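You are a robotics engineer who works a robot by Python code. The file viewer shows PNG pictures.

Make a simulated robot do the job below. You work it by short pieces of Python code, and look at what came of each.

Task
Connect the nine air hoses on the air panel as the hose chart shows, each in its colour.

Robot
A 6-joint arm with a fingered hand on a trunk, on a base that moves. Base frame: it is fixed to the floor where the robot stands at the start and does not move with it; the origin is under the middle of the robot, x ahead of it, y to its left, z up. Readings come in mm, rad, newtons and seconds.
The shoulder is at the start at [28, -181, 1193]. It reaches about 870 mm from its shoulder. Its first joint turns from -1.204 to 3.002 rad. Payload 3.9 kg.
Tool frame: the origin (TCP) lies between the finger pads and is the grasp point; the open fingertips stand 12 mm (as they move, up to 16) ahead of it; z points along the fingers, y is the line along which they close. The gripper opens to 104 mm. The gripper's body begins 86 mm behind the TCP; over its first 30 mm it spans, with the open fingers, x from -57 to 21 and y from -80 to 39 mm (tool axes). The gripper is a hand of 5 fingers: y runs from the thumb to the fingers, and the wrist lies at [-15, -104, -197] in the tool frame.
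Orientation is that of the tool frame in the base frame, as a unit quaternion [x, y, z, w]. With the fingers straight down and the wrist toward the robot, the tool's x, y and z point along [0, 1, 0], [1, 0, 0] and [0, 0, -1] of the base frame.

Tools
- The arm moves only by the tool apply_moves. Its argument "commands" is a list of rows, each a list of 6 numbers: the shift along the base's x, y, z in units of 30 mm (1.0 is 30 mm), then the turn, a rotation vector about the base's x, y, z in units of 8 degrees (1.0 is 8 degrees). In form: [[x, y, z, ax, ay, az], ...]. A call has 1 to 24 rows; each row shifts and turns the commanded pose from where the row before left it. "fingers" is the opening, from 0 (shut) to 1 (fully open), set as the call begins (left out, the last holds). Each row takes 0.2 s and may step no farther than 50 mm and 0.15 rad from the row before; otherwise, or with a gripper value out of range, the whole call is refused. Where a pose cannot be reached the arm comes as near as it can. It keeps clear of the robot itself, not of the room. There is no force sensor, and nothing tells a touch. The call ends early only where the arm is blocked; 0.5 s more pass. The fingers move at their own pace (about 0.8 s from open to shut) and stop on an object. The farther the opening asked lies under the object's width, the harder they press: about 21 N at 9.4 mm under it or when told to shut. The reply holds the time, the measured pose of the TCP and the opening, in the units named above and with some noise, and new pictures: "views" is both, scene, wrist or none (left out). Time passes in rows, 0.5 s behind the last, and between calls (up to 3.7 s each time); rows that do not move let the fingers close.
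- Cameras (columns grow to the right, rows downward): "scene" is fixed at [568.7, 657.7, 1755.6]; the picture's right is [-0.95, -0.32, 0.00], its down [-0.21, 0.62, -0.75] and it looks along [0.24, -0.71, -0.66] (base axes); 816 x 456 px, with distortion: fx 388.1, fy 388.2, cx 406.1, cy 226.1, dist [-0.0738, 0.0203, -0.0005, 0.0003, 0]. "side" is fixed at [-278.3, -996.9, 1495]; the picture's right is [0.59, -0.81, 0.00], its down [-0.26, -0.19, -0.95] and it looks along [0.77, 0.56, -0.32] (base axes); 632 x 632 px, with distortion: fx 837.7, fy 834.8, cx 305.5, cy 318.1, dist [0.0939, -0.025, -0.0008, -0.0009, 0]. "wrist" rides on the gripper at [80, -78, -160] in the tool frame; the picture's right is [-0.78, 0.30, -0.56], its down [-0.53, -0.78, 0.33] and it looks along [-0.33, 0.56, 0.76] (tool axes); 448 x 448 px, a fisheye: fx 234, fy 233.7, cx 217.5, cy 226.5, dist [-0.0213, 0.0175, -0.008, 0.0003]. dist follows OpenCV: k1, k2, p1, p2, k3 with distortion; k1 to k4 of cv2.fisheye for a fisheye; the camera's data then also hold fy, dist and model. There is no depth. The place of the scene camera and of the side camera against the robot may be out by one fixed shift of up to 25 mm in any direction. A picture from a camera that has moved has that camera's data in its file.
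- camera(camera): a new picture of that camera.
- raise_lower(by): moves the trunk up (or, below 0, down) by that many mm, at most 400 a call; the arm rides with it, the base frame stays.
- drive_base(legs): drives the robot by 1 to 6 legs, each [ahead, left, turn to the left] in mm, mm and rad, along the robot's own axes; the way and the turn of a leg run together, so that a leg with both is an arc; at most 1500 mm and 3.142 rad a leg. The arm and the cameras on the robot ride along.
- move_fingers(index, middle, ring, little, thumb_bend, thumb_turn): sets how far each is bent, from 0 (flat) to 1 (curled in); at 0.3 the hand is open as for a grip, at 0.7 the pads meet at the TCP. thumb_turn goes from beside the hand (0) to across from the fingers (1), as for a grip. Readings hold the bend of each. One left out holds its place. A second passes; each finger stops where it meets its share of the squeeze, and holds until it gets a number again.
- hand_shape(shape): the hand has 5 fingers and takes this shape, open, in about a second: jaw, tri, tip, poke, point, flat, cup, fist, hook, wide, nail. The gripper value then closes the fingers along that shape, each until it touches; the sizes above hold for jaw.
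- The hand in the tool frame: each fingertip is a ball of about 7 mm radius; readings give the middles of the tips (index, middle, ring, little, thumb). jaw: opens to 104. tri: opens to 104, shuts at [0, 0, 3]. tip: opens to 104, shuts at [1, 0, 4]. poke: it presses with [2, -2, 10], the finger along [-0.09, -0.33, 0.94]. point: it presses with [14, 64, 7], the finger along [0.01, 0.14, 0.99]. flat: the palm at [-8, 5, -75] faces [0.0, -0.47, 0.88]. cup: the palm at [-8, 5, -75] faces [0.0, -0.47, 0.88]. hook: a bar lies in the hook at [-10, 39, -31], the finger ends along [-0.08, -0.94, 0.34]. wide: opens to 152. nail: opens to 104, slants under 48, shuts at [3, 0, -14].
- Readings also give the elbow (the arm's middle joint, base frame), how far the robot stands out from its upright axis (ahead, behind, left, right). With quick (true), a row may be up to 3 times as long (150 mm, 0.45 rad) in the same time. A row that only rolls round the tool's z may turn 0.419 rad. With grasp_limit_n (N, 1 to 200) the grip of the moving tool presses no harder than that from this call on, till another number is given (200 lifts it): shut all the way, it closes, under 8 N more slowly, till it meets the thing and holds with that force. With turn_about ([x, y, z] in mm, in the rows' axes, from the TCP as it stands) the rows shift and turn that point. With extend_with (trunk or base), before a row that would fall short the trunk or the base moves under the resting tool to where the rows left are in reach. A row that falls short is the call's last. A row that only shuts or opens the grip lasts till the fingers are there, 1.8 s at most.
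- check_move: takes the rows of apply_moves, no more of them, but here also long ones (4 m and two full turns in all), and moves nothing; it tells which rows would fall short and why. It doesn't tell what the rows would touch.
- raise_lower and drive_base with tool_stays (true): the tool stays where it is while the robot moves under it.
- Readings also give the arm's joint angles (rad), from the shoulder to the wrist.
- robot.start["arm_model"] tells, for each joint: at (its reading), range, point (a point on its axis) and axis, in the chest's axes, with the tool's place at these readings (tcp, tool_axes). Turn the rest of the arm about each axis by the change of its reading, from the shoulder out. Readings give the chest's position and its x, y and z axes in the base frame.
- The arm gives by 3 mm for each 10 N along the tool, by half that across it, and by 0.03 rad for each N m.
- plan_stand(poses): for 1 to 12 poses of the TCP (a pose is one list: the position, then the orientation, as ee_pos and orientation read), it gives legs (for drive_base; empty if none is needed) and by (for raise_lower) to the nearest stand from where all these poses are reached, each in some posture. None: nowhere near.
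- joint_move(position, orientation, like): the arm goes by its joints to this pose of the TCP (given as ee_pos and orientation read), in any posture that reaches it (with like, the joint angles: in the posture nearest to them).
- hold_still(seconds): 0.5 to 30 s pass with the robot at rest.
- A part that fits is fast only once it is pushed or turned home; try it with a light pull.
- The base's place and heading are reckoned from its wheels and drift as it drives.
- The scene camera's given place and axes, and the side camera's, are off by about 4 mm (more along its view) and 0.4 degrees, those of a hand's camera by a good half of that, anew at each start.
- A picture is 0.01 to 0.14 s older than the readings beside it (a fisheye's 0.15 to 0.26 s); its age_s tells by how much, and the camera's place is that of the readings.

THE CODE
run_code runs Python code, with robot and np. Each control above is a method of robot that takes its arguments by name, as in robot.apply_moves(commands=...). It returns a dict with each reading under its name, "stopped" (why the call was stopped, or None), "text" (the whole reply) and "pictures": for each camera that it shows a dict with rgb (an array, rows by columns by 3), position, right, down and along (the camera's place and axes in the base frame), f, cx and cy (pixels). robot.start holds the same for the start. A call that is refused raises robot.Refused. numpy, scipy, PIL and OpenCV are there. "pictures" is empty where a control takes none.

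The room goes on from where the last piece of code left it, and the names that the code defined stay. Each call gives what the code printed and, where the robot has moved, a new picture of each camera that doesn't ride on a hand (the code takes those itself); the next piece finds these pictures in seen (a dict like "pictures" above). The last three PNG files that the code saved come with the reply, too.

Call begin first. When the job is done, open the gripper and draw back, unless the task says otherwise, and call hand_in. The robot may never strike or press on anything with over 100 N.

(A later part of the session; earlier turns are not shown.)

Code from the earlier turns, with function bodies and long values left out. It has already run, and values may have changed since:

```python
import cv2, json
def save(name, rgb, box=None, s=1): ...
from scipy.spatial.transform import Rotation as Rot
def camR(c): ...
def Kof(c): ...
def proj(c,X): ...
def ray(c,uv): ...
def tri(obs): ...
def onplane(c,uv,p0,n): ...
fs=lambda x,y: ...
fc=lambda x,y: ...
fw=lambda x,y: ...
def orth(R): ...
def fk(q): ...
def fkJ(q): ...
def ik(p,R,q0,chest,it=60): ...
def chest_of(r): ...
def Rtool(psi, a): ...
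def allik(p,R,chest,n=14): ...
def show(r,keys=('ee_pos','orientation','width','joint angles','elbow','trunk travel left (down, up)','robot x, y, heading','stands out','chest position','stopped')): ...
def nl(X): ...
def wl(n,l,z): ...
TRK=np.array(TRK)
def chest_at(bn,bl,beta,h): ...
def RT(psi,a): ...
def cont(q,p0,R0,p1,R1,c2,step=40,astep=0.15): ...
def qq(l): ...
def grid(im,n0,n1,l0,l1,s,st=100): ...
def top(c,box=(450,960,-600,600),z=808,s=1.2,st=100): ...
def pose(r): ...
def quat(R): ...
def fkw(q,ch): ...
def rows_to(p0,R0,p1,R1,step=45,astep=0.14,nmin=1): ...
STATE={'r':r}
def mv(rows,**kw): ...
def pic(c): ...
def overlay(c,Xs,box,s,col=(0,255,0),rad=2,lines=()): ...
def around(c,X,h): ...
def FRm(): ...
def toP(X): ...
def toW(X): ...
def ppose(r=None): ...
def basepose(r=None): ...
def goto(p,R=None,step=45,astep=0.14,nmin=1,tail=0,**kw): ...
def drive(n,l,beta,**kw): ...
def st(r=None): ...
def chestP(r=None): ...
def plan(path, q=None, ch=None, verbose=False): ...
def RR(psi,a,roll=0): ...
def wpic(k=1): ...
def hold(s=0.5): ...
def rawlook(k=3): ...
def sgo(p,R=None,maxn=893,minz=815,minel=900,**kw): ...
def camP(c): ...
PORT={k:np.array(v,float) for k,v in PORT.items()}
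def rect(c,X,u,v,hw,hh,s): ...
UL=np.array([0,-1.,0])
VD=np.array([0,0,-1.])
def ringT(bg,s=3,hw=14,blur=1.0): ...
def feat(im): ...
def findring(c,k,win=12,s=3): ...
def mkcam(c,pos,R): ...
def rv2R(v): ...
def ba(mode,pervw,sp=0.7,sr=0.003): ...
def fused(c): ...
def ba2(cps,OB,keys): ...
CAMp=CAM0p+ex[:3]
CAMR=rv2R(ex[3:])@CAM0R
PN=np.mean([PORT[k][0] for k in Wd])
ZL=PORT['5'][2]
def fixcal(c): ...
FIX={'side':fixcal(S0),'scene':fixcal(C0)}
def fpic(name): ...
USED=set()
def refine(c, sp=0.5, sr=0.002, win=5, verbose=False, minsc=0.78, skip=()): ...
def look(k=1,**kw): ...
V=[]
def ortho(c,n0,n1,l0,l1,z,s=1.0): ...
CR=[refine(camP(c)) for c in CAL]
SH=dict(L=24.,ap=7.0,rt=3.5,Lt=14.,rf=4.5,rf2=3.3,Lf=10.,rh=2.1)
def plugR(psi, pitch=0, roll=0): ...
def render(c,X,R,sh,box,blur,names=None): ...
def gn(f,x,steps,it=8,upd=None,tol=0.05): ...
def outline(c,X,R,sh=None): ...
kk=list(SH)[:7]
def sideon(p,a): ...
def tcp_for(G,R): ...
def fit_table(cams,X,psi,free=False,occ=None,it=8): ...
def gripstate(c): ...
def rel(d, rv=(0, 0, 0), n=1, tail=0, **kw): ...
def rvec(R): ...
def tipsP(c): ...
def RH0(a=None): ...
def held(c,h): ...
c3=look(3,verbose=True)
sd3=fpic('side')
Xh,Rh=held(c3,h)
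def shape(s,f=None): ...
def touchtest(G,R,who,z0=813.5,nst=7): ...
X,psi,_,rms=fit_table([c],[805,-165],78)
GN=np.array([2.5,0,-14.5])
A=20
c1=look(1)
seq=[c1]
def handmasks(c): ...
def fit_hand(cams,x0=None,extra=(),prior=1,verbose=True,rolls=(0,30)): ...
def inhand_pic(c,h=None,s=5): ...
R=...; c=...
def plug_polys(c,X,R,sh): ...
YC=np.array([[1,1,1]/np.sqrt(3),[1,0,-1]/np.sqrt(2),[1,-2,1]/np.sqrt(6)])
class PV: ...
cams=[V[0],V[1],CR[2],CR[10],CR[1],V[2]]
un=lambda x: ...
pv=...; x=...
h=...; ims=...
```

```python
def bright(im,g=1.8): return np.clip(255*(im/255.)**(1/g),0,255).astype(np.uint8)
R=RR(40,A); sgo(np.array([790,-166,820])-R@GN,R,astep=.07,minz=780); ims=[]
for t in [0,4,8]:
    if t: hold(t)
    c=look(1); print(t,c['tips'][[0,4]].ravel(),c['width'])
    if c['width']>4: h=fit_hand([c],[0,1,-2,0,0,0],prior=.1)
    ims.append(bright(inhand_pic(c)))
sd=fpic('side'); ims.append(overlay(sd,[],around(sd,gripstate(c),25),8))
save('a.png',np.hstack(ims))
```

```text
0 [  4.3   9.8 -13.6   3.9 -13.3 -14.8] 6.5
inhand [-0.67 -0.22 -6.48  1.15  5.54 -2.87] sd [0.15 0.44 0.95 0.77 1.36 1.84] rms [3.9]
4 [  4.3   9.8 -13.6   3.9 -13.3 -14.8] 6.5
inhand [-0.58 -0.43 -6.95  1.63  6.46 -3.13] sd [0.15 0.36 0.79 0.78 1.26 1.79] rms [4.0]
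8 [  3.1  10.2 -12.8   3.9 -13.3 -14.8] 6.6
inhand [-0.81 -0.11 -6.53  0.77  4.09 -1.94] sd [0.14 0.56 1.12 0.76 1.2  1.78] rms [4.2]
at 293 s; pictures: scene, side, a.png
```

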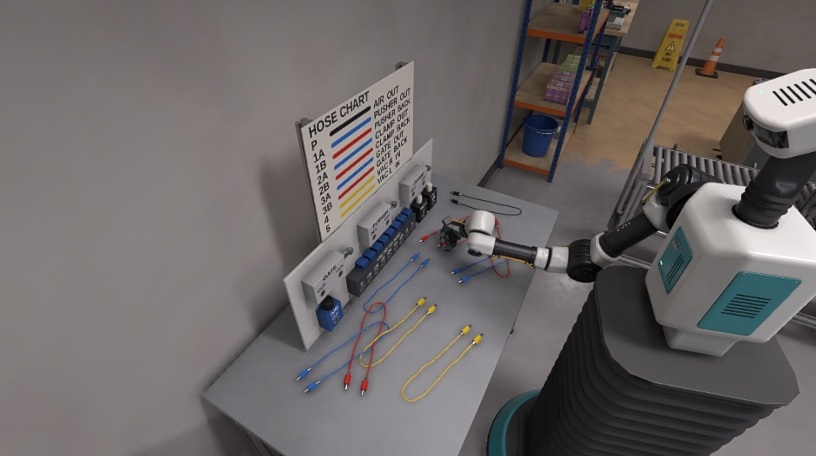

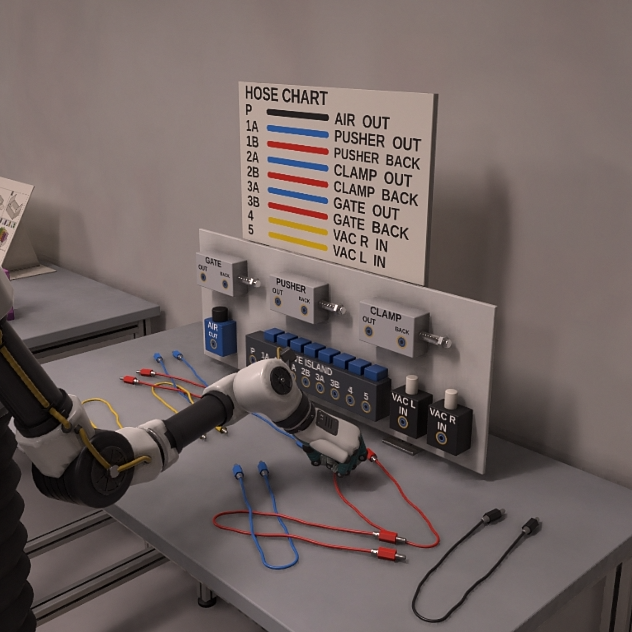

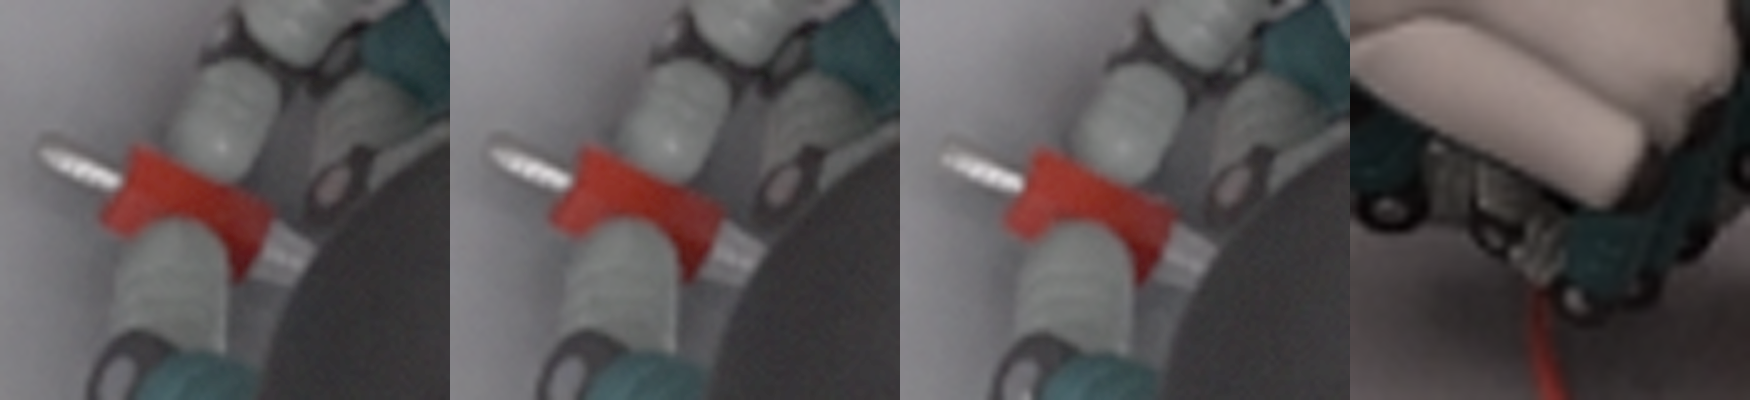

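```python
ims=[]
for G,ps in [([790,-120,850],0),([780,-60,880],-15),([800,-60,880],30),([800,-100,850],60)]:
    R=RR(ps,A); sgo(np.array(G)-R@GN,R,astep=.07,step=20,minz=780)
    c=look(1); print(ps,c['tips'][[0,4]].ravel(),c['width'])
    ims.append(bright(inhand_pic(c)))
    if c['width']>3: h=fit_hand([c],[0,0,-6,0,0,0],prior=.1)
    else: break
save('a.png',np.hstack(ims))
```

```text
0 [  3.1  10.2 -12.8   2.7 -13.7 -14.6] 6.6
inhand [-0.42  0.11 -6.13 -3.06  2.45  0.73] sd [0.16 0.44 0.89 1.23 2.07 3.1 ] rms [2.5]
-15 [  3.1  10.2 -12.8   2.7 -13.7 -14.6] 6.6
inhand [-0.3   0.26 -6.25 -1.05  4.92 -1.94] sd [0.16 0.49 1.06 0.78 1.48 2.23] rms [3.5]
30 [  3.1  10.2 -12.8   2.7 -13.7 -14.6] 7.1
inhand [-0.21 -0.63 -7.62 -0.66  7.61 -0.3 ] sd [0.13 0.35 0.71 0.7  1.07 1.56] rms [5.3]
60 [  3.1  10.2 -12.8   2.7 -13.7 -14.6] 7.1
inhand [-0.04  1.1  -4.19 -1.54  4.06 -1.5 ] sd [0.11 0.3  0.66 0.63 1.09 1.63] rms [3.9]
at 304 s; pictures: scene, side, a.png
```

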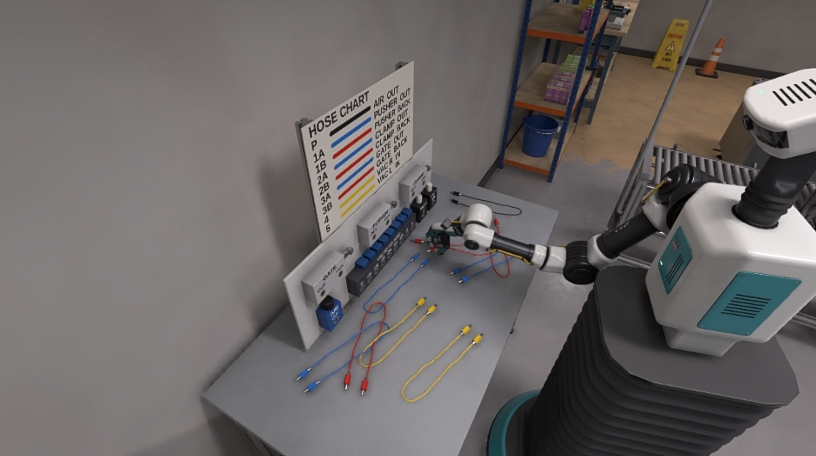

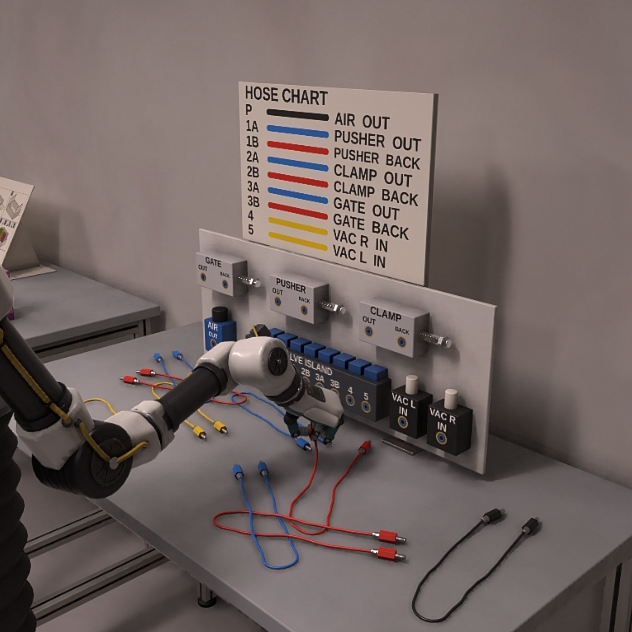

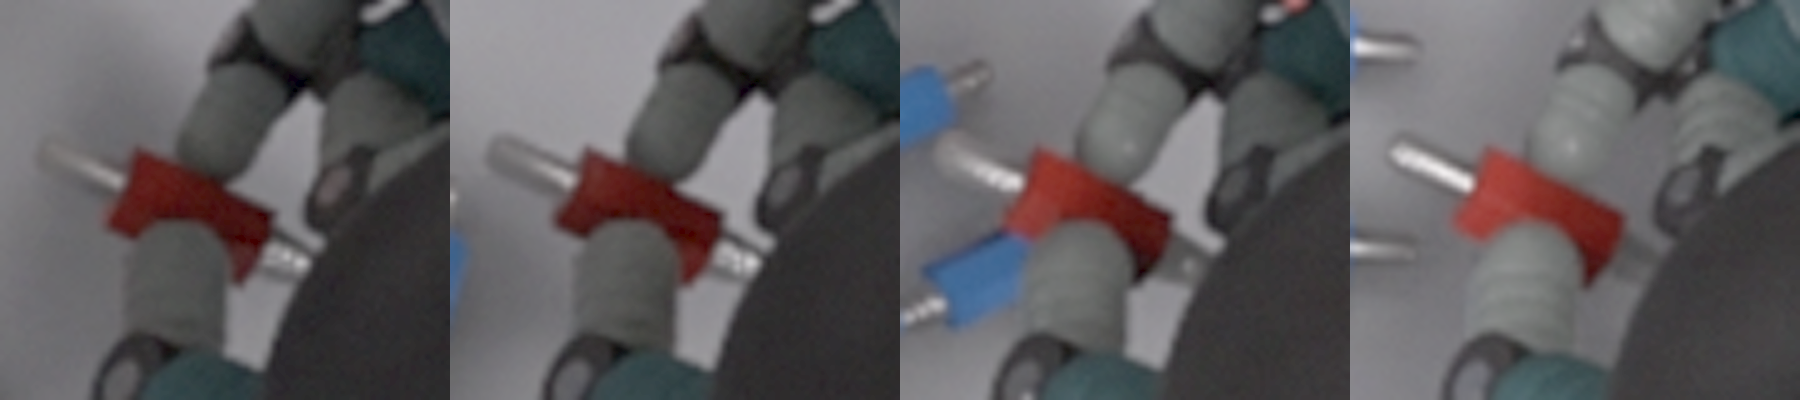

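```python
def front(c,n,l0=-380,l1=420,z0=790,z1=1130,s=2,st=50):
    im=rect(c,[n,(l0+l1)/2,(z0+z1)/2],UL,VD,(l1-l0)/2,(z1-z0)/2,s); return grid(im,z0,z1,l0,l1,s,st)
R=RR(0,A,-40); print(plan([(np.array([820,-60,875])-R@GN,R)]))
sgo(np.array([810,-60,875])-R@GN,R,astep=.07,step=20,minz=780); c=look(2,verbose=True); sd=fpic('side'); st()
h=fit_hand([c],[0,0,-6,0,4,0],prior=.1); Xh,Rh=held(c,h); print(Xh,Rh[:,0],c['position'])
save('a.png',np.vstack([front(FIX['side'],895),front(FIX['side'],940)]))
save('b.png',np.hstack([overlay(c,[],(0,0,448,448),1.5,lines=outline(c,Xh,Rh)),overlay(sd,[],around(sd,Xh,28),12,lines=outline(sd,Xh,Rh)),overlay(sd,[c['position']],around(sd,c['position'],28),12)]))
```

```text
None
Traceback (most recent call last):
  File "code45", line 5, in <module>
    sgo(np.array([810,-60,875])-R@GN,R,astep=.07,step=20,minz=780); c=look(2,verbose=True); sd=fpic('side'); st()
    ~~~^^^^^^^^^^^^^^^^^^^^^^^^^^^^^^^^^^^^^^^^^^^^^^^^^^^^^^^^^^^
  File "code22", line 18, in sgo
    if o is None or o['maxn']>maxn or o['minz']<minz or o['elbow']<minel: raise Exception(f'unsafe/unreachable {p} {o}')
                                                                          ^^^^^^^^^^^^^^^^^^^^^^^^^^^^^^^^^^^^^^^^^^^^^^
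Exception: unsafe/unreachable [812.61 -69.31 863.91] None
at 304 s; pictures: none, as the robot has not moved
```

```python
save('a.png',np.vstack([front(FIX['side'],895),front(FIX['side'],940)]))
def chest_P(bn,bl,beta,h):
    x,z,pt=[np.interp(h,TRK[:,0],TRK[:,i]) for i in (1,2,3)]
    Rb=Rot.from_euler('z',beta,degrees=True).as_matrix()
    return np.array([bn,bl,0])+Rb@np.array([x+1,-8,z]),Rb@Rot.from_euler('y',pt).as_matrix()
Q0=qq([.6,.1,1.3,-.7,-1.4,2.0])
for a,ro in [(25,-40),(25,-20),(25,0)]:
  for beta in [0,15,30]:
    for hh in [0,80]:
        s=f'a{a} roll{ro} b{beta} h{hh}: '
        for dl in [-500,-400,-300,-200,-100,0]:
            R=RR(0,a,ro); q,e,pp=ik(np.array([885,dl,875])-R@GN,R,Q0,chest_P(175,0,beta,hh),80)
            s+=f'{dl}:'+(f'q2 {q[1]:.1f} el {q[3]:.1f} q6 {q[5]:.1f} z{pp[2][2]:.0f} | ' if e<1 else 'X | ')
        print(s)
```

```text
a25 roll-40 b0 h0: -500:X | -400:X | -300:X | -200:X | -100:X | 0:X | 
a25 roll-40 b0 h80: -500:X | -400:X | -300:X | -200:X | -100:X | 0:X | 
a25 roll-40 b15 h0: -500:q2 0.5 el 0.5 q6 -1.0 z987 | -400:q2 0.3 el 0.7 q6 -1.2 z963 | -300:q2 0.1 el 0.6 q6 -1.3 z963 | -200:q2 -0.0 el 0.4 q6 -1.5 z989 | -100:X | 0:X | 
a25 roll-40 b15 h80: -500:X | -400:X | -300:X | -200:X | -100:X | 0:X | 
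a25 roll-40 b30 h0: -500:q2 0.8 el 0.8 q6 -1.2 z971 | -400:q2 0.6 el 1.0 q6 -1.4 z945 | -300:q2 0.4 el 1.0 q6 -1.5 z931 | -200:q2 0.2 el 0.9 q6 -1.6 z936 | -100:q2 0.1 el 0.6 q6 -1.6 z969 | 0:X | 
a25 roll-40 b30 h80: -500:q2 0.6 el 0.1 q6 -0.9 z1077 | -400:q2 0.5 el 0.5 q6 -1.2 z1033 | -300:q2 0.4 el 0.5 q6 -1.4 z1026 | -200:q2 0.2 el 0.3 q6 -1.5 z1049 | -100:X | 0:X | 
a25 roll-20 b0 h0: -500:X | -400:q2 0.1 el 0.4 q6 -1.1 z1027 | -300:q2 -0.1 el 0.4 q6 -1.2 z1024 | -200:q2 -0.3 el 0.0 q6 -1.3 z1080 | -100:X | 0:X | 
a25 roll-20 b0 h80: -500:X | -400:X | -300:X | -200:X | -100:X | 0:X | 
a25 roll-20 b15 h0: -500:q2 0.5 el 0.7 q6 -1.1 z989 | -400:q2 0.3 el 0.9 q6 -1.3 z964 | -300:q2 0.2 el 0.9 q6 -1.4 z959 | -200:q2 -0.0 el 0.8 q6 -1.4 z974 | -100:q2 -0.2 el 0.5 q6 -1.5 z1017 | 0:X | 
a25 roll-20 b15 h80: -500:X | -400:q2 0.3 el 0.4 q6 -1.0 z1067 | -300:q2 0.1 el 0.5 q6 -1.2 z1061 | -200:q2 -0.0 el 0.2 q6 -1.3 z1093 | -100:X | 0:X | 
a25 roll-20 b30 h0: -500:q2 0.9 el 1.0 q6 -1.3 z994 | -400:q2 0.7 el 1.2 q6 -1.5 z961 | -300:q2 0.5 el 1.2 q6 -1.6 z937 | -200:q2 0.3 el 1.1 q6 -1.6 z934 | -100:q2 0.1 el 0.9 q6 -1.7 z955 | 0:q2 -0.1 el 0.5 q6 -1.7 z1009 | 
a25 roll-20 b30 h80: -500:q2 0.7 el 0.6 q6 -1.0 z1057 | -400:q2 0.6 el 0.9 q6 -1.2 z1030 | -300:q2 0.4 el 0.9 q6 -1.4 z1016 | -200:q2 0.2 el 0.8 q6 -1.4 z1021 | -100:q2 0.1 el 0.5 q6 -1.5 z1054 | 0:X | 
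a25 roll0 b0 h0: -500:X | -400:q2 0.1 el 0.6 q6 -1.1 z1033 | -300:q2 -0.1 el 0.7 q6 -1.3 z1019 | -200:q2 -0.2 el 0.6 q6 -1.3 z1032 | -100:X | 0:X | 
a25 roll0 b0 h80: -500:X | -400:X | -300:X | -200:X | -100:X | 0:X | 
a25 roll0 b15 h0: -500:q2 0.6 el 0.8 q6 -1.2 z1009 | -400:q2 0.4 el 1.0 q6 -1.4 z977 | -300:q2 0.2 el 1.1 q6 -1.5 z964 | -200:q2 0.0 el 1.0 q6 -1.5 z970 | -100:q2 -0.1 el 0.8 q6 -1.5 z995 | 0:q2 -0.3 el 0.4 q6 -1.5 z1059 | 
a25 roll0 b15 h80: -500:X | -400:q2 0.4 el 0.7 q6 -1.1 z1064 | -300:q2 0.2 el 0.8 q6 -1.2 z1049 | -200:q2 0.0 el 0.7 q6 -1.3 z1057 | -100:q2 -0.1 el 0.4 q6 -1.3 z1097 | 0:X | 
a25 roll0 b30 h0: -500:q2 1.1 el 1.1 q6 -1.3 z1034 | -400:q2 0.9 el 1.3 q6 -1.5 z994 | -300:q2 0.6 el 1.4 q6 -1.6 z954 | -200:q2 0.4 el 1.3 q6 -1.7 z939 | -100:q2 0.2 el 1.2 q6 -1.7 z948 | 0:q2 -0.0 el 0.9 q6 -1.7 z982 | 
a25 roll0 b30 h80: -500:q2 0.8 el 0.8 q6 -1.0 z1077 | -400:q2 0.7 el 1.0 q6 -1.3 z1046 | -300:q2 0.5 el 1.1 q6 -1.4 z1022 | -200:q2 0.3 el 1.1 q6 -1.5 z1014 | -100:q2 0.1 el 0.9 q6 -1.5 z1029 | 0:q2 -0.0 el 0.6 q6 -1.5 z1076 |
at 304 s; pictures: a.png
```

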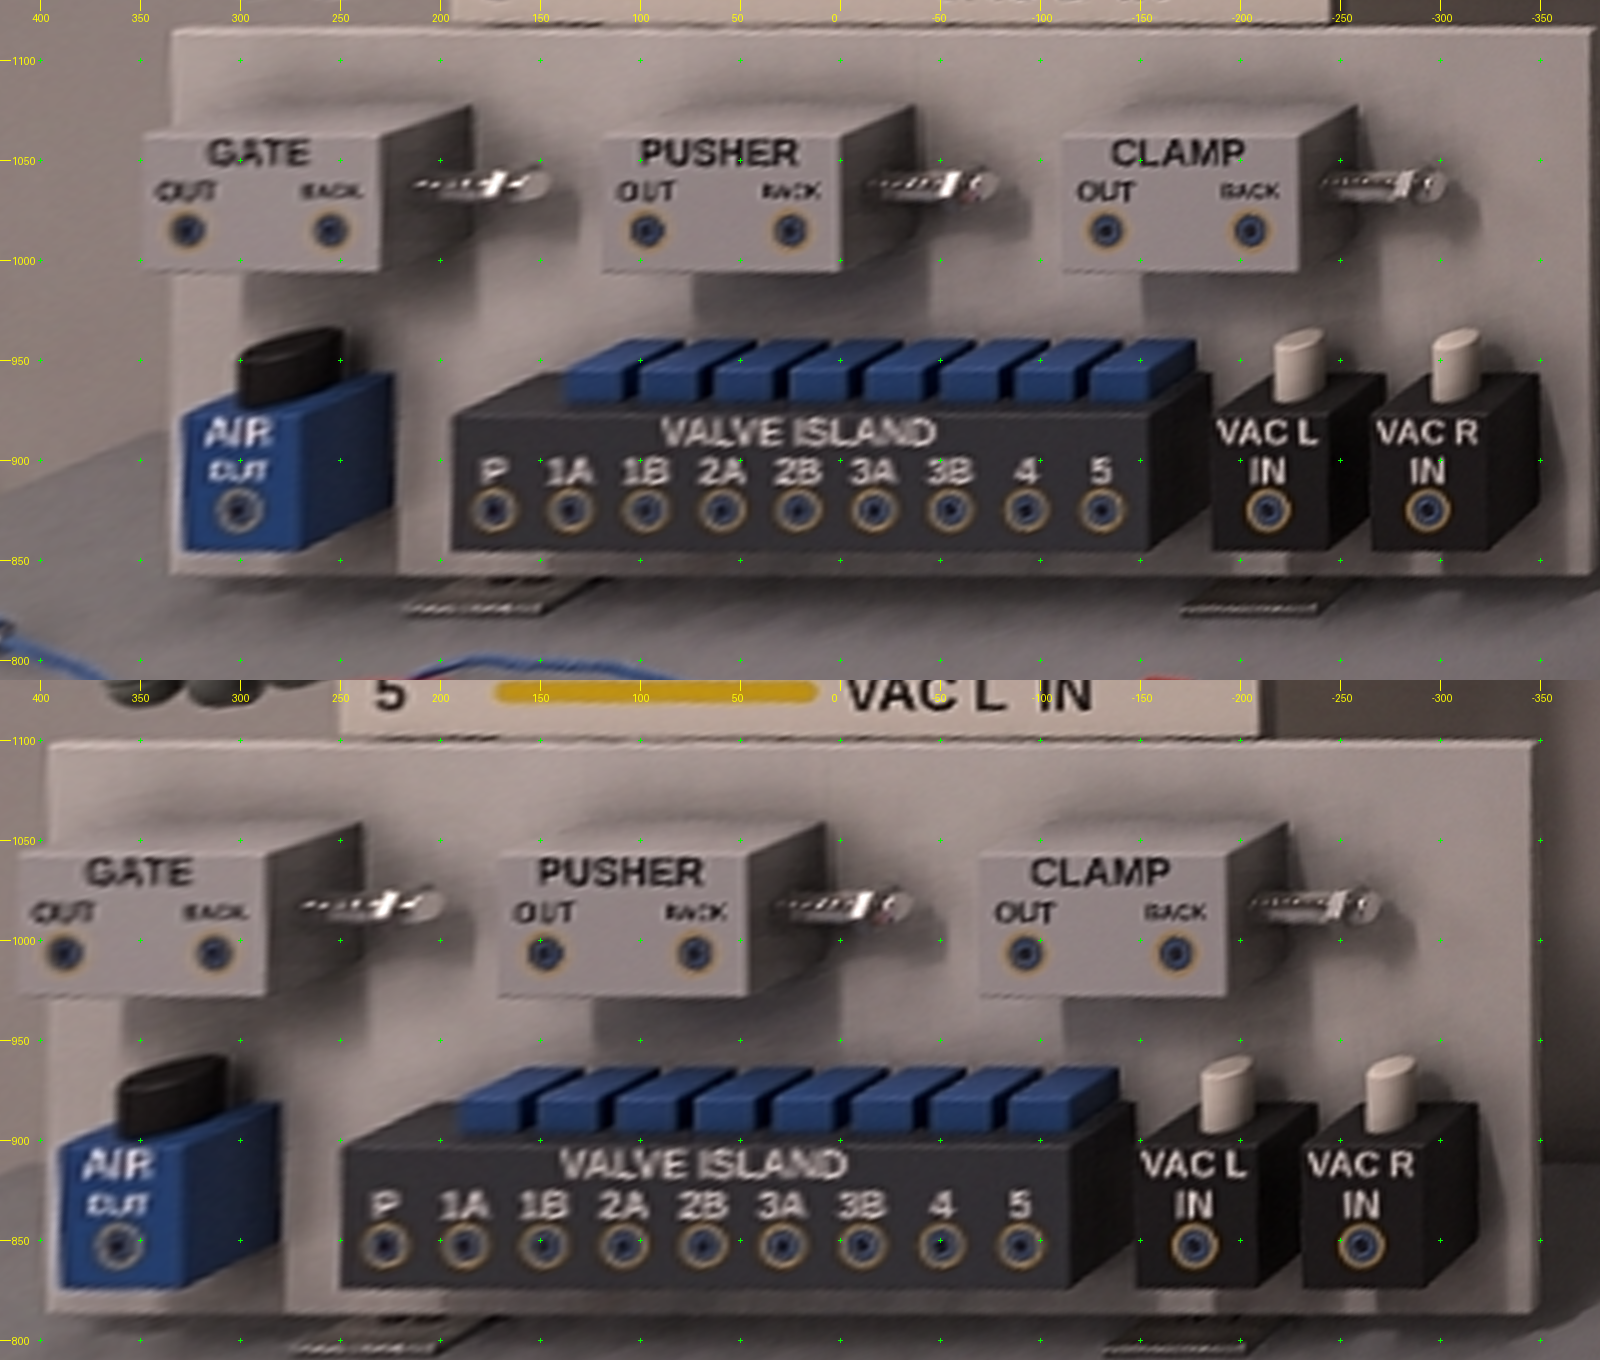

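```python
ims=[]
for G,ps in [([790,-170,950],45),([770,-230,1100],30),([740,-250,1250],30)]:
    R=RR(ps,A); sgo(np.array(G)-R@GN,R,astep=.07,step=15,minz=780); hold(1.5)
    sd=fpic('side'); ims.append(sd['rgb'][150:630,180:560]); print(STATE['r']['width'])
save('a.png',np.hstack(ims),None,1.5)
```

```text
7.1
7.1
Traceback (most recent call last):
  File "code47", line 4, in <module>
    R=RR(ps,A); sgo(np.array(G)-R@GN,R,astep=.07,step=15,minz=780); hold(1.5)
                ~~~^^^^^^^^^^^^^^^^^^^^^^^^^^^^^^^^^^^^^^^^^^^^^^^
  File "code22", line 18, in sgo
    if o is None or o['maxn']>maxn or o['minz']<minz or o['elbow']<minel: raise Exception(f'unsafe/unreachable {p} {o}')
                                                                          ^^^^^^^^^^^^^^^^^^^^^^^^^^^^^^^^^^^^^^^^^^^^^^
Exception: unsafe/unreachable [ 742.26 -248.69 1235.52] None
at 312 s; pictures: scene, side
```

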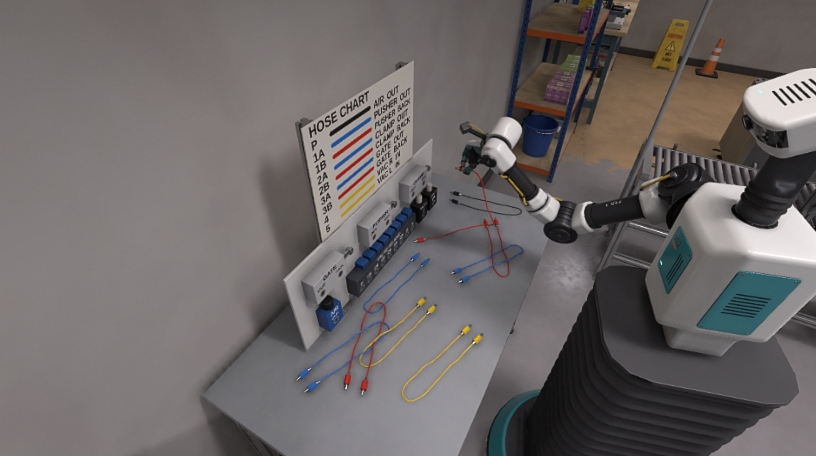

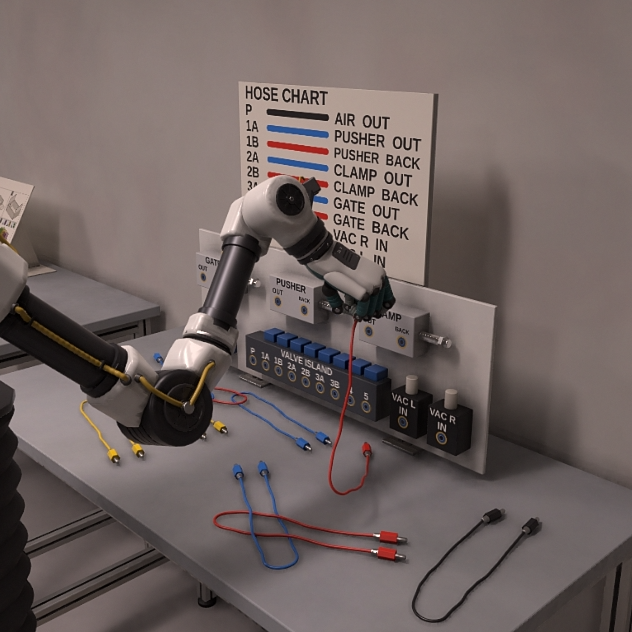

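```python
def boxlines(c,sz,back):
    R=camR(c); C=c['position']-R[2]*back; L=[]
    for ax in range(3):
        o=[i for i in range(3) if i!=ax]
        for s1 in(-1,1):
            for s2 in(-1,1):
                b=C+s1*sz[o[0]]/2*R[o[0]]+s2*sz[o[1]]/2*R[o[1]]; L.append(np.array([b-sz[ax]/2*R[ax],b+sz[ax]/2*R[ax]]))
    return L
prs=[(c3,sd3)]
for G,R in [([760,-260,1000],RR(0,25)),([740,-280,1000],RR(-25,30,-20))]:
    sgo(np.array(G)-R@GN,R,astep=.07,step=20,minz=780); prs.append((look(1),fpic('side')))
ims=[np.vstack([bright(overlay(s,[],around(s,c_['position'],28),10)),bright(overlay(s,[c_['position']],around(s,c_['position'],28),10,lines=boxlines(c_,(26,26,22),13)))]) for c_,s in prs]
save('a.png',np.hstack(ims)); print(STATE['r']['width'])
```

```text
7.1
at 317 s; pictures: scene, side, a.png
```

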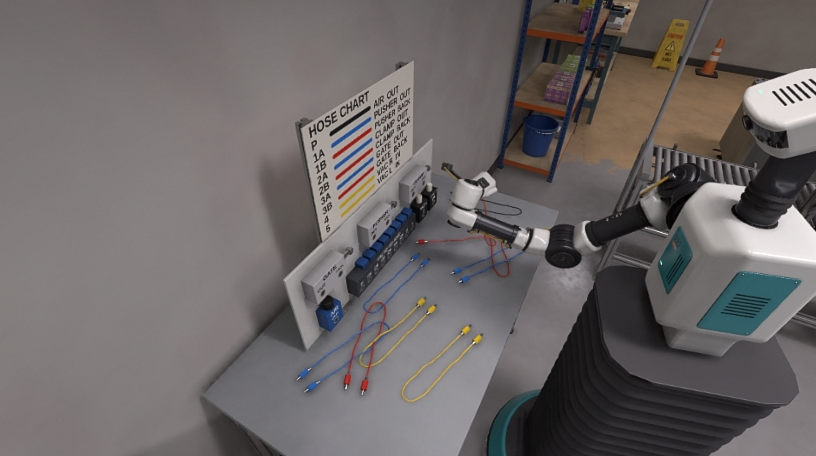

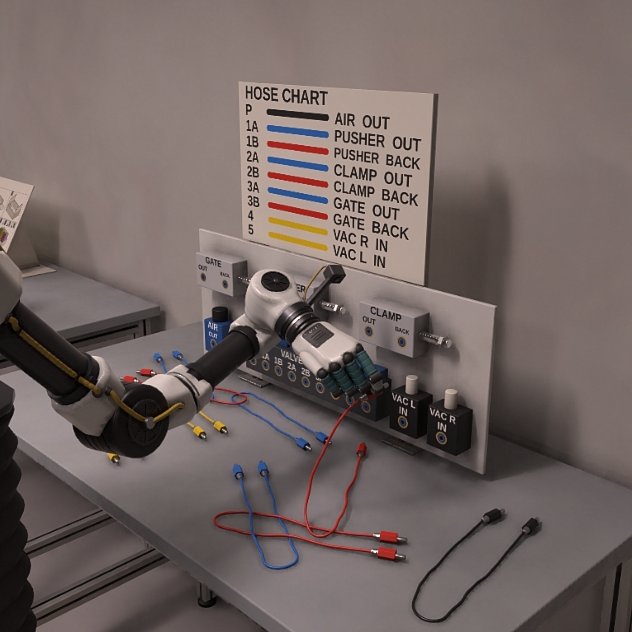

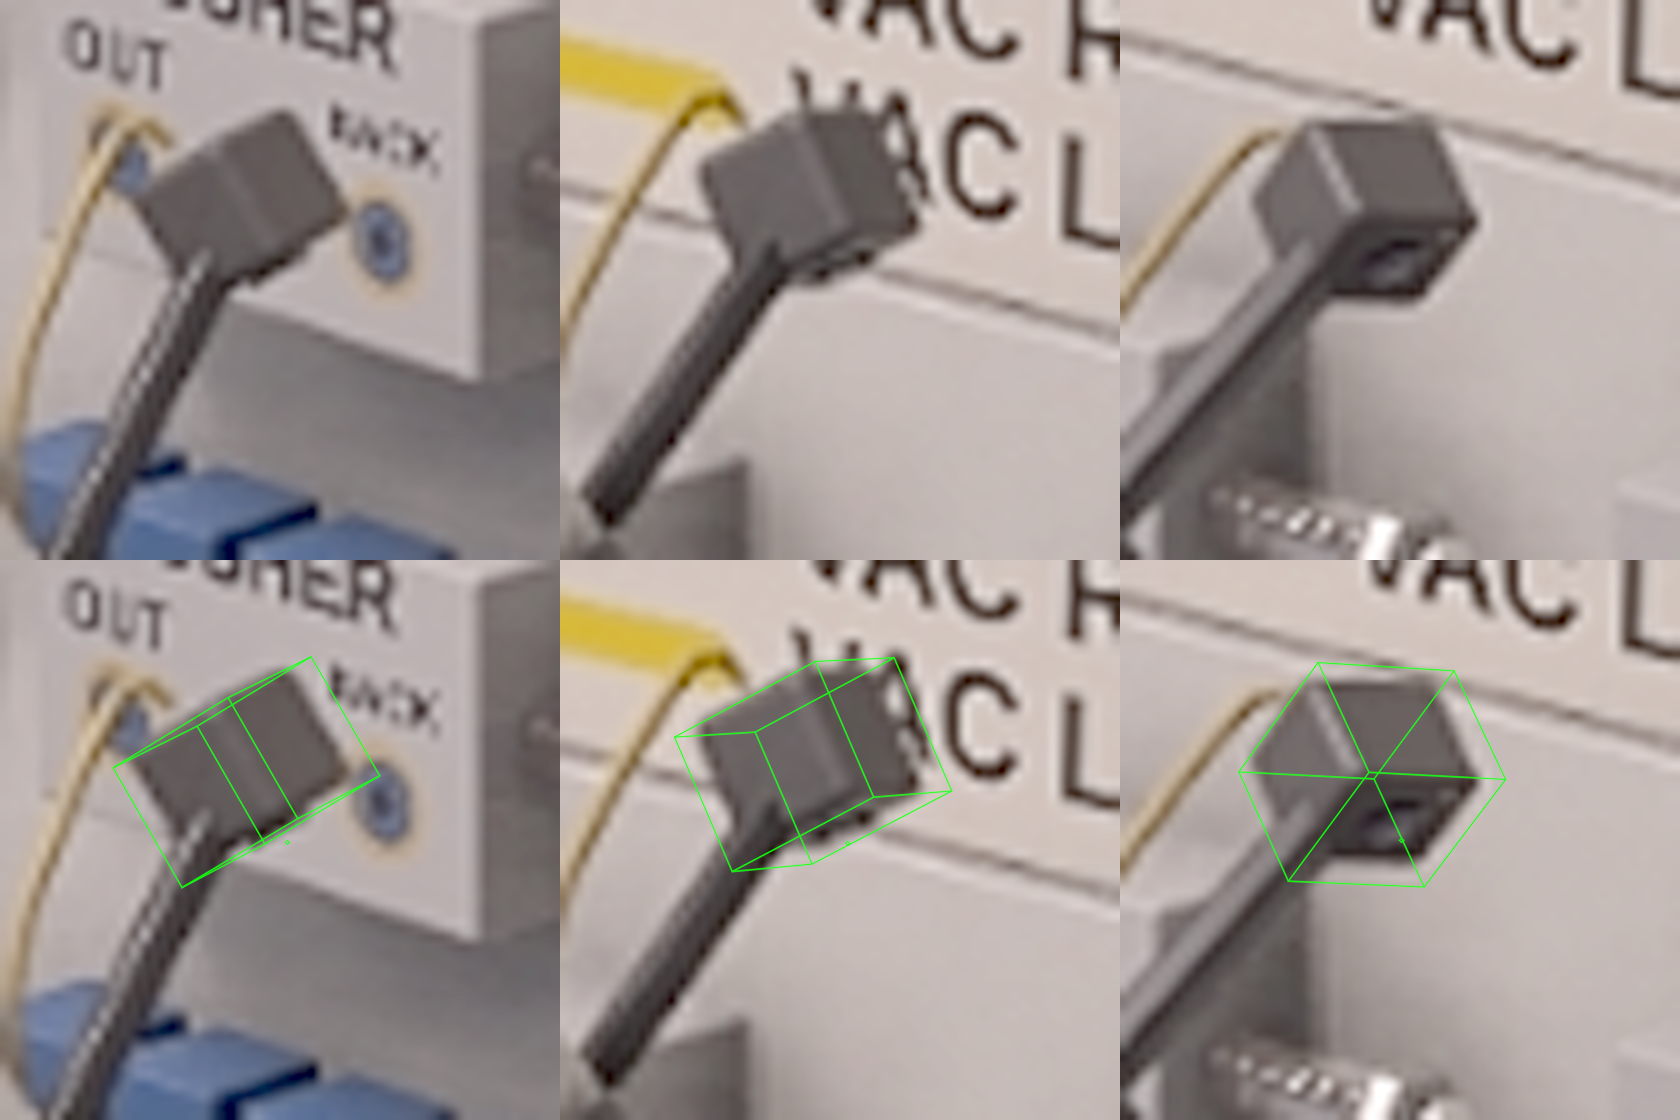

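```python
def backproj_tool(uv,x):
    cc=mkcam(c,CAMp,CAMR); return onplane(cc,uv,[x,0,0],[1,0,0])[0]
print('thumb IP',backproj_tool((204,301),8),'index DIP',backproj_tool((225,236),8),'mid DIP',backproj_tool((245,261),-2))
save('a.png',bright(overlay(c,[],(180,170,340,340),5)))
OBST={'plate':[936,950,-350,398,810,1101],'chart':[944,960,-215,255,1100,1450],'valve':[895,940,-154,195,854,925],'sol':[902,940,-150,152,925,941],
'air':[895,940,269,331,854,925],'knob':[900,935,282,318,925,952],'vl':[895,940,-245,-184,854,925],'vr':[895,940,-325,-264,854,925],'sl':[906,926,-224,-204,925,956],'sr':[906,926,-304,-284,925,956],'table':[485,1100,-590,680,700,800.3]}
for nm,l0 in (('g',230),('p',0),('c',-230)):
    OBST['cyl'+nm]=[895,940,l0-1,l0+121,994,1065]; OBST['rod'+nm]=[906,926,l0-62,l0,1018,1040]
def seg(a,b,n): return np.linspace(a,b,n)
cc_=CAMp-CAMR[2]*14
CAMPTS=np.array([np.r_[cc_+np.array([i*11.5,j*11.5,k*10.5])@CAMR,0.] for i in(-1,0,1) for j in(-1,0,1) for k in(-1,0,1)])
HAND={'cam':CAMPTS,'bar':seg([72,-82,-168,5],[15,-75,-165,5],5),
'index':np.vstack([seg([3,11,-13.5,7],[0,27,-20,8],3),seg([0,27,-20,8],[3,43,-41,9],3),seg([3,43,-41,9],[12,42,-85,11],4)]),
'thumb':np.vstack([seg([3,-14,-14.5,8.5],[0,-36,-18,9.5],3),seg([0,-36,-18,9.5],[0,-42,-52,11],3),seg([0,-42,-52,12],[-3,-42,-100,15],4)]),
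'curled':np.array([[-13,42,-31,8.5],[-13,18,-30,8],[-31,42,-36,8.5],[-31,18,-36,8],[-47,36,-45,8],[-47,15,-46,8],[-50,35,-85,9],[-30,42,-85,9],[-12,44,-85,9]],float),
'palm':np.array([[-15,5,-105,30],[-15,-30,-125,40],[-15,-70,-160,45],[-15,-104,-197,55]],float)}
def boxdist(P_,b):
    d=np.maximum(np.array(b[0::2])-P_,P_-np.array(b[1::2])); return np.linalg.norm(np.maximum(d,0),axis=1)+np.minimum(d.max(1),0)
def clearance(p,R,plugs=(),skip=(),parts=None):
    ob=dict(OBST)
    for k in plugs: x=PORT[k]; ob['plug'+k]=[871,895,x[1]-7,x[1]+7,x[2]-7,x[2]+7]; ob['fer'+k]=[850,871,x[1]-3.5,x[1]+3.5,x[2]-4,x[2]+3.5]
    out=[]
    for nm,S in HAND.items():
        if parts and nm not in parts: continue
        P_=S[:,:3]@R.T+p
        for k,b in ob.items():
            if k not in skip: out.append((round(float((boxdist(P_,b)-S[:,3]).min()),1),nm,k))
    return sorted(out)
PORT['AIR']=np.array([PN,300.5,ZL])
GP=np.array([3,-1.5,-9.])
order=['VR','VL','5','4','3B','3A','2B','2A','1B','1A','P','AIR']
for a in (20,25,30,35):
    print('a',a)
    for ro in (20,0,-20,-30,-40):
        R=RR(0,a,ro); print('  roll',ro,[clearance(PORT[k]-[12,0,0]-R@GP,R,parts=['cam','bar','palm'])[0][0] for k in order],'Lnb',clearance(PORT['3A']-[12,0,0]-R@GP,R,['2B'],skip=OBST)[0],'Rnb',clearance(PORT['3A']-[12,0,0]-R@GP,R,['3B'],skip=OBST)[0])
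```

```text
thumb IP [  8.  -35.1 -19.7] index DIP [  8.    21.87 -17.06] mid DIP [ -2.    -1.86 -39.26]
a 20
  roll 20 [15.4, -6.9, -3.5, 15.4, 15.4, -6.9, -6.9, -6.9, -4.6, 14.7, 15.4, -6.9] Lnb (2.3, 'thumb', 'plug2B') Rnb (-9.5, 'index', 'plug3B')
  roll 0 [-18.6, -20.0, -3.2, -10.2, -20.0, -20.0, -18.3, 4.1, -3.2, -8.2, -20.0, 15.4] Lnb (-9.1, 'thumb', 'plug2B') Rnb (-4.6, 'index', 'plug3B')
  roll -20 [-21.2, 1.7, -20.9, -21.2, -21.2, -12.6, 0.4, -5.4, -18.9, -21.2, -21.2, 34.5] Lnb (-11.7, 'thumb', 'plug2B') Rnb (5.7, 'index', 'plug3B')
  roll -30 [-8.0, 13.4, -8.0, -8.0, -8.0, 8.6, 13.4, -0.0, -8.0, -8.0, -8.0, 37.2] Lnb (-10.5, 'thumb', 'plug2B') Rnb (10.8, 'index', 'plug3B')
  roll -40 [-0.5, -0.5, -0.5, -0.5, -0.5, 4.4, 15.4, 15.4, -5.6, -9.6, 15.4, 37.1] Lnb (-10.5, 'thumb', 'plug2B') Rnb (15.2, 'index', 'plug3B')
a 25
  roll 20 [22.0, -2.6, -2.6, 20.4, 22.0, -2.6, -2.6, -2.6, -2.6, 18.4, 22.0, -2.6] Lnb (1.8, 'thumb', 'plug2B') Rnb (-10.1, 'index', 'plug3B')
  roll 0 [-9.2, -9.2, 7.4, -1.3, -9.2, -9.2, -9.2, 7.6, 7.4, -1.1, -9.2, 19.1] Lnb (-9.6, 'thumb', 'plug2B') Rnb (-5.0, 'index', 'plug3B')
  roll -20 [-9.2, 6.1, -8.9, -9.2, -9.2, -9.2, 2.7, 2.0, -8.9, -9.2, -9.2, 43.9] Lnb (-11.2, 'thumb', 'plug2B') Rnb (5.1, 'index', 'plug3B')
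  roll -30 [-5.9, 18.2, -5.9, -5.9, -5.9, 11.0, 18.2, 0.3, -5.9, -5.9, -5.9, 42.4] Lnb (-8.5, 'thumb', 'plug2B') Rnb (10.2, 'index', 'plug3B')
  roll -40 [5.8, 5.8, 5.8, 5.8, 5.8, 8.0, 16.9, 21.8, 3.9, 0.2, 23.5, 42.2] Lnb (-8.5, 'thumb', 'plug2B') Rnb (14.8, 'index', 'plug3B')
a 30
  roll 20 [31.0, 6.3, 6.3, 24.6, 27.1, 9.6, 6.3, 6.3, 6.3, 22.7, 28.7, 6.3] Lnb (1.2, 'thumb', 'plug2B') Rnb (-8.4, 'index', 'plug3B')
  roll 0 [6.2, 6.2, 20.9, 11.4, 6.2, 6.2, 6.2, 12.5, 20.9, 11.5, 6.2, 23.3] Lnb (-10.2, 'thumb', 'plug2B') Rnb (-5.3, 'index', 'plug3B')
  roll -20 [6.2, 20.1, 6.3, 6.2, 6.2, 6.2, 19.1, 17.3, 7.0, 6.2, 6.2, 48.7] Lnb (-10.6, 'thumb', 'plug2B') Rnb (4.4, 'index', 'plug3B')
  roll -30 [6.6, 25.6, 6.6, 6.6, 6.6, 14.9, 25.6, 8.0, 6.6, 6.6, 6.6, 47.6] Lnb (-8.8, 'thumb', 'fer2B') Rnb (9.5, 'index', 'plug3B')
  roll -40 [20.1, 20.1, 20.1, 20.1, 20.1, 20.7, 21.6, 25.9, 16.2, 14.6, 27.5, 47.3] Lnb (-6.5, 'thumb', 'plug2B') Rnb (14.4, 'index', 'plug3B')
a 35
  roll 20 [41.7, 21.7, 21.7, 32.2, 36.9, 23.2, 21.7, 21.7, 21.7, 30.7, 38.1, 21.7] Lnb (0.6, 'thumb', 'plug2B') Rnb (-8.7, 'index', 'fer3B')
  roll 0 [21.6, 21.6, 34.6, 26.4, 21.6, 21.6, 21.6, 24.2, 34.6, 27.0, 21.6, 31.2] Lnb (-10.8, 'thumb', 'plug2B') Rnb (-5.5, 'index', 'plug3B')
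  roll -20 [21.6, 32.1, 21.7, 21.6, 21.6, 21.6, 35.7, 32.7, 21.9, 21.6, 21.6, 53.4] Lnb (-10.0, 'thumb', 'plug2B') Rnb (3.7, 'index', 'plug3B')
  roll -30 [21.8, 40.0, 21.8, 21.8, 21.8, 25.5, 40.0, 25.0, 21.8, 21.8, 21.8, 52.7] Lnb (-9.6, 'thumb', 'fer2B') Rnb (8.8, 'index', 'plug3B')
  roll -40 [32.0, 32.0, 32.0, 32.0, 32.0, 32.0, 32.0, 35.3, 31.5, 29.0, 36.0, 52.5] Lnb (-5.1, 'thumb', 'fer2B') Rnb (13.8, 'index', 'plug3B')
at 317 s; pictures: a.png
```

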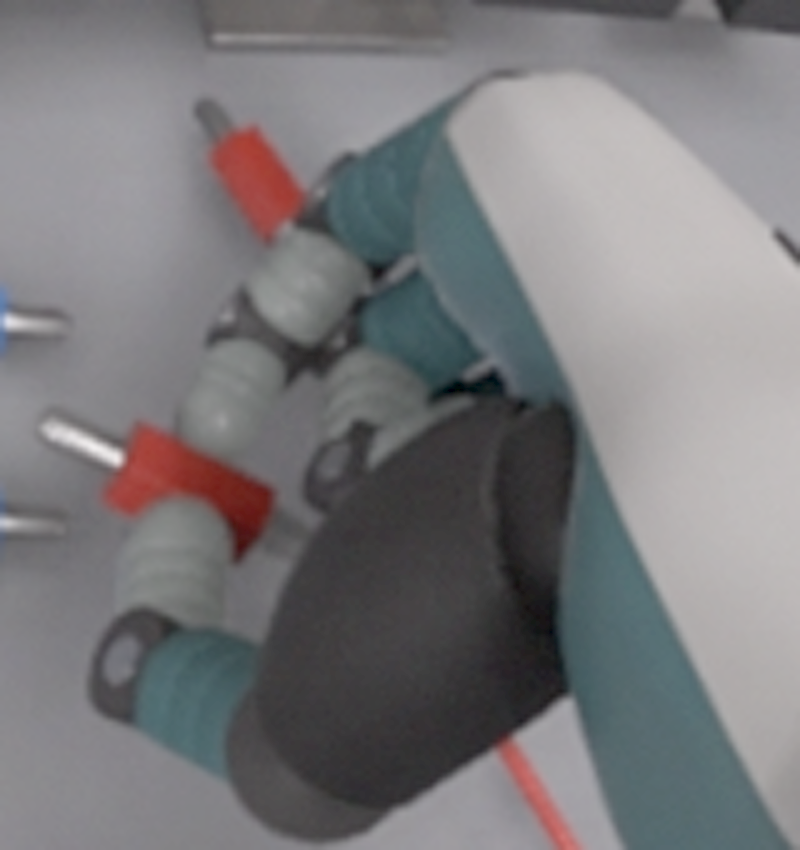

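```python
def plan(path,q=None,ch=None,plugs=None):
    ch=ch or chestP(); q=np.array(STATE['r']['joint angles']) if q is None else q
    p0,R0=fkw(q,ch)[:2]; ez=1e9; q2=9; cl=(1e9,); tb=1e9; plugs=USED if plugs is None else plugs
    if np.linalg.norm(p0-ppose()[0])<12: off=ppose()[0]-p0; ch=(ch[0]+off,ch[1]); p0=p0+off
    for p1,R1 in path:
        p1=np.array(p1,float); rv=Rot.from_matrix(R1@R0.T).as_rotvec(); n=int(max(np.linalg.norm(p1-p0)/25,np.linalg.norm(rv)/.12))+1
        for i in range(1,n+1):
            p=p0+(p1-p0)*i/n; R=Rot.from_rotvec(rv*i/n).as_matrix()@R0
            qn,e,pts=ik(p,R,q,ch,30)
            if e>1 or np.abs(qn-q).max()>0.7: return None
            q=qn; ez=min(ez,pts[2][2],pts[4][2]); q2=min(q2,q[1]); cl=min(cl,clearance(p,R,plugs,skip=('table',))[0])
            S=np.vstack(list(HAND.values())); tb=min(tb,((S[:,:3]@R.T+p)[:,2]-S[:,3]).min()-800.3)
        p0,R0=p1,R1
    return dict(q=q,elbow=round(ez),clear=cl,table=round(float(tb),1),q2=round(float(q2),2))
def sgo(p,R=None,clear=8,table=5,minel=890,**kw):
    R=ppose()[1] if R is None else R
    o=plan([(p,R)])
    if o is None or o['clear'][0]<clear or o['table']<table or o['elbow']<minel or o['q2']<-0.2: raise Exception(f'unsafe/unreachable {np.round(p)} {o}')
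    r=goto(p,R,**kw)
    if r['stopped']: raise Exception('stopped '+str(r['stopped']))
    return r
def gto(G,R,**kw): return sgo(np.array(G,float)-R@GN,R,**kw)
def trunk(h):
    by=h-(-STATE['r']['trunk travel left (down, up)'][0]-299)
    if abs(by)>3:
        STATE['r']=robot.raise_lower(by=float(by),tool_stays=True)
        if STATE['r']['stopped']: print('STOPPED',STATE['r']['stopped'])
for hh in (78,150):
  bn,bl,b=basepose(); ch=chest_P(bn,bl,b,hh); q,e,_=ik(*ppose(),STATE['r']['joint angles'],ch)
  for a in (50,70,90):
    for G in ([700,-250,1380],[760,-250,1380]):
        R=RR(15,a); print(hh,a,G,plan([(np.array(G)-R@GN,R)],q,ch))
```

```text
78 50 [700, -250, 1380] None
78 50 [760, -250, 1380] None
78 70 [700, -250, 1380] {'q': array([ 0.9 ,  0.6 ,  0.  ,  2.24, -0.08, -1.96,  1.74]), 'elbow': 1005, 'clear': (134.7, 'cam', 'cylc'), 'table': 206.1, 'q2': 0.18}
78 70 [760, -250, 1380] {'q': array([ 0.96,  0.5 ,  0.  ,  2.02, -0.17, -1.78,  1.68]), 'elbow': 1010, 'clear': (131.8, 'cam', 'cylc'), 'table': 206.1, 'q2': 0.18}
78 90 [700, -250, 1380] {'q': array([ 0.56,  0.82,  0.  ,  2.33, -0.12, -1.57,  2.26]), 'elbow': 999, 'clear': (137.5, 'thumb', 'cylc'), 'table': 206.4, 'q2': 0.18}
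78 90 [760, -250, 1380] {'q': array([ 0.7 ,  0.6 ,  0.  ,  2.1 , -0.22, -1.41,  2.08]), 'elbow': 1005, 'clear': (133.8, 'thumb', 'cylc'), 'table': 206.4, 'q2': 0.18}
150 50 [700, -250, 1380] None
150 50 [760, -250, 1380] {'q': array([ 0.92,  0.43,  0.  ,  1.91, -0.23, -1.94,  1.47]), 'elbow': 1075, 'clear': (128.7, 'cam', 'cylc'), 'table': 205.8, 'q2': 0.16}
150 70 [700, -250, 1380] {'q': array([ 0.53,  0.73,  0.  ,  2.32, -0.04, -1.79,  2.  ]), 'elbow': 1061, 'clear': (134.7, 'cam', 'cylc'), 'table': 206.1, 'q2': 0.15}
150 70 [760, -250, 1380] {'q': array([ 0.66,  0.56,  0.  ,  2.08, -0.16, -1.64,  1.85]), 'elbow': 1069, 'clear': (131.8, 'cam', 'cylc'), 'table': 206.1, 'q2': 0.15}
150 90 [700, -250, 1380] {'q': array([ 0.19,  0.9 ,  0.  ,  2.33, -0.26, -1.39,  2.55]), 'elbow': 1053, 'clear': (137.5, 'thumb', 'cylc'), 'table': 206.4, 'q2': 0.15}
150 90 [760, -250, 1380] {'q': array([ 0.42,  0.62,  0.  ,  2.09, -0.32, -1.25,  2.27]), 'elbow': 1061, 'clear': (133.8, 'thumb', 'cylc'), 'table': 206.4, 'q2': 0.15}
at 317 s; pictures: none, as the robot has not moved
```

```python
gto([770,-220,1120],RR(10,45),astep=.07,step=15)
gto([770,-200,1370],RR(15,85),astep=.05,step=12); hold(3); st()
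```

```text
tcp [ 782.9  -194.33 1366.5 ] w 7.1 q [ 0.82  0.29  2.05 -0.42 -1.48  1.8 ] elbow [ 477.87 -147.52 1075.8 ] trunk -377.0
at 329 s; pictures: scene, side
```

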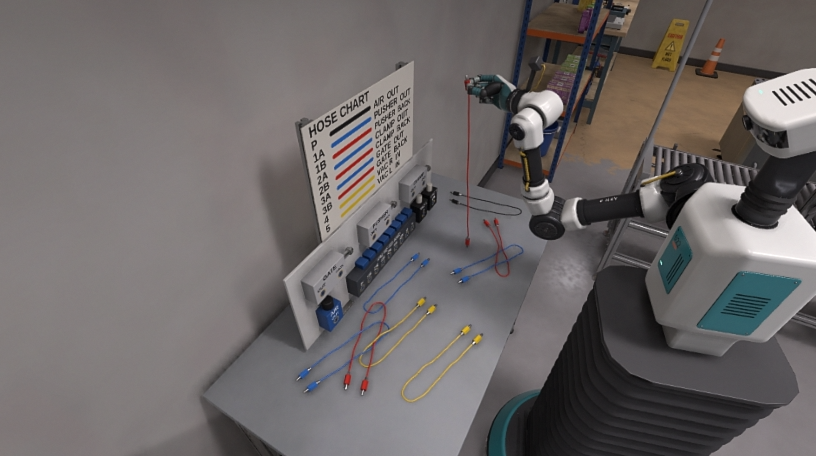

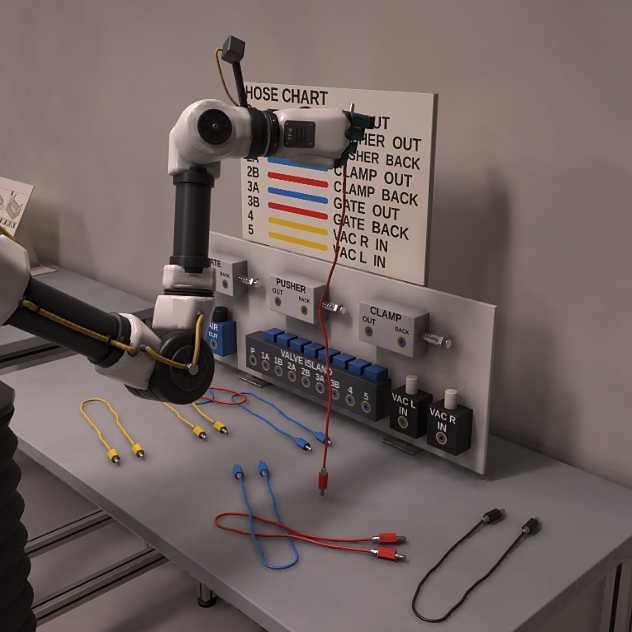

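```python
print(tri([(FIX['side'],(322,491)),(FIX['scene'],(467,247))]))
def simplan(base,hh,path,q0=None):
    ch=chest_P(*base,hh); G,R=path[0]; q,e,_=ik(np.array(G)-R@GN,R,Q0 if q0 is None else q0,ch,100)
    if e>1 or q[1]>1.3 or q[5]>0: return None
    return plan([(np.array(G,float)-R@GN,R) for G,R in path[1:]],q,ch)
LAY=[([575,25,1400],RR(40,85)),([575,-215,1150],RR(50,60)),([600,-250,1100],RR(55,55)),([630,-215,1040],RR(65,45)),([630,0,830],RR(85,20))]
for base in [(0,150,0),(0,200,10),(-50,150,10),(-50,200,0),(-50,100,20),(30,200,0)]:
    print(base,simplan(base,78,LAY,np.array(STATE['r']['joint angles'])))
```

```text
(array([ 716.5 , -202.17,  808.29]), [array([-1.6,  1.3]), array([-0.5, -0.8])])
(0, 150, 0) {'q': array([ 0.56, -0.06,  0.  ,  1.17,  0.2 , -1.01,  0.17]), 'elbow': 996, 'clear': (213.5, 'index', 'valve'), 'table': 21.4, 'q2': -0.32}
(0, 200, 10) None
(-50, 150, 10) {'q': array([ 0.6 ,  0.14,  0.  ,  1.08,  0.3 , -0.95,  0.26]), 'elbow': 996, 'clear': (213.5, 'index', 'valve'), 'table': 21.4, 'q2': 0.02}
(-50, 200, 0) {'q': array([ 0.79,  0.04,  0.  ,  0.78,  0.35, -0.88,  0.05]), 'elbow': 996, 'clear': (213.5, 'index', 'valve'), 'table': 21.4, 'q2': -0.06}
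(-50, 100, 20) None
(30, 200, 0) {'q': array([ 0.46,  0.05,  0.  ,  1.33,  0.31, -1.08,  0.15]), 'elbow': 985, 'clear': (213.5, 'index', 'valve'), 'table': 21.4, 'q2': -0.09}
at 329 s; pictures: none, as the robot has not moved
```

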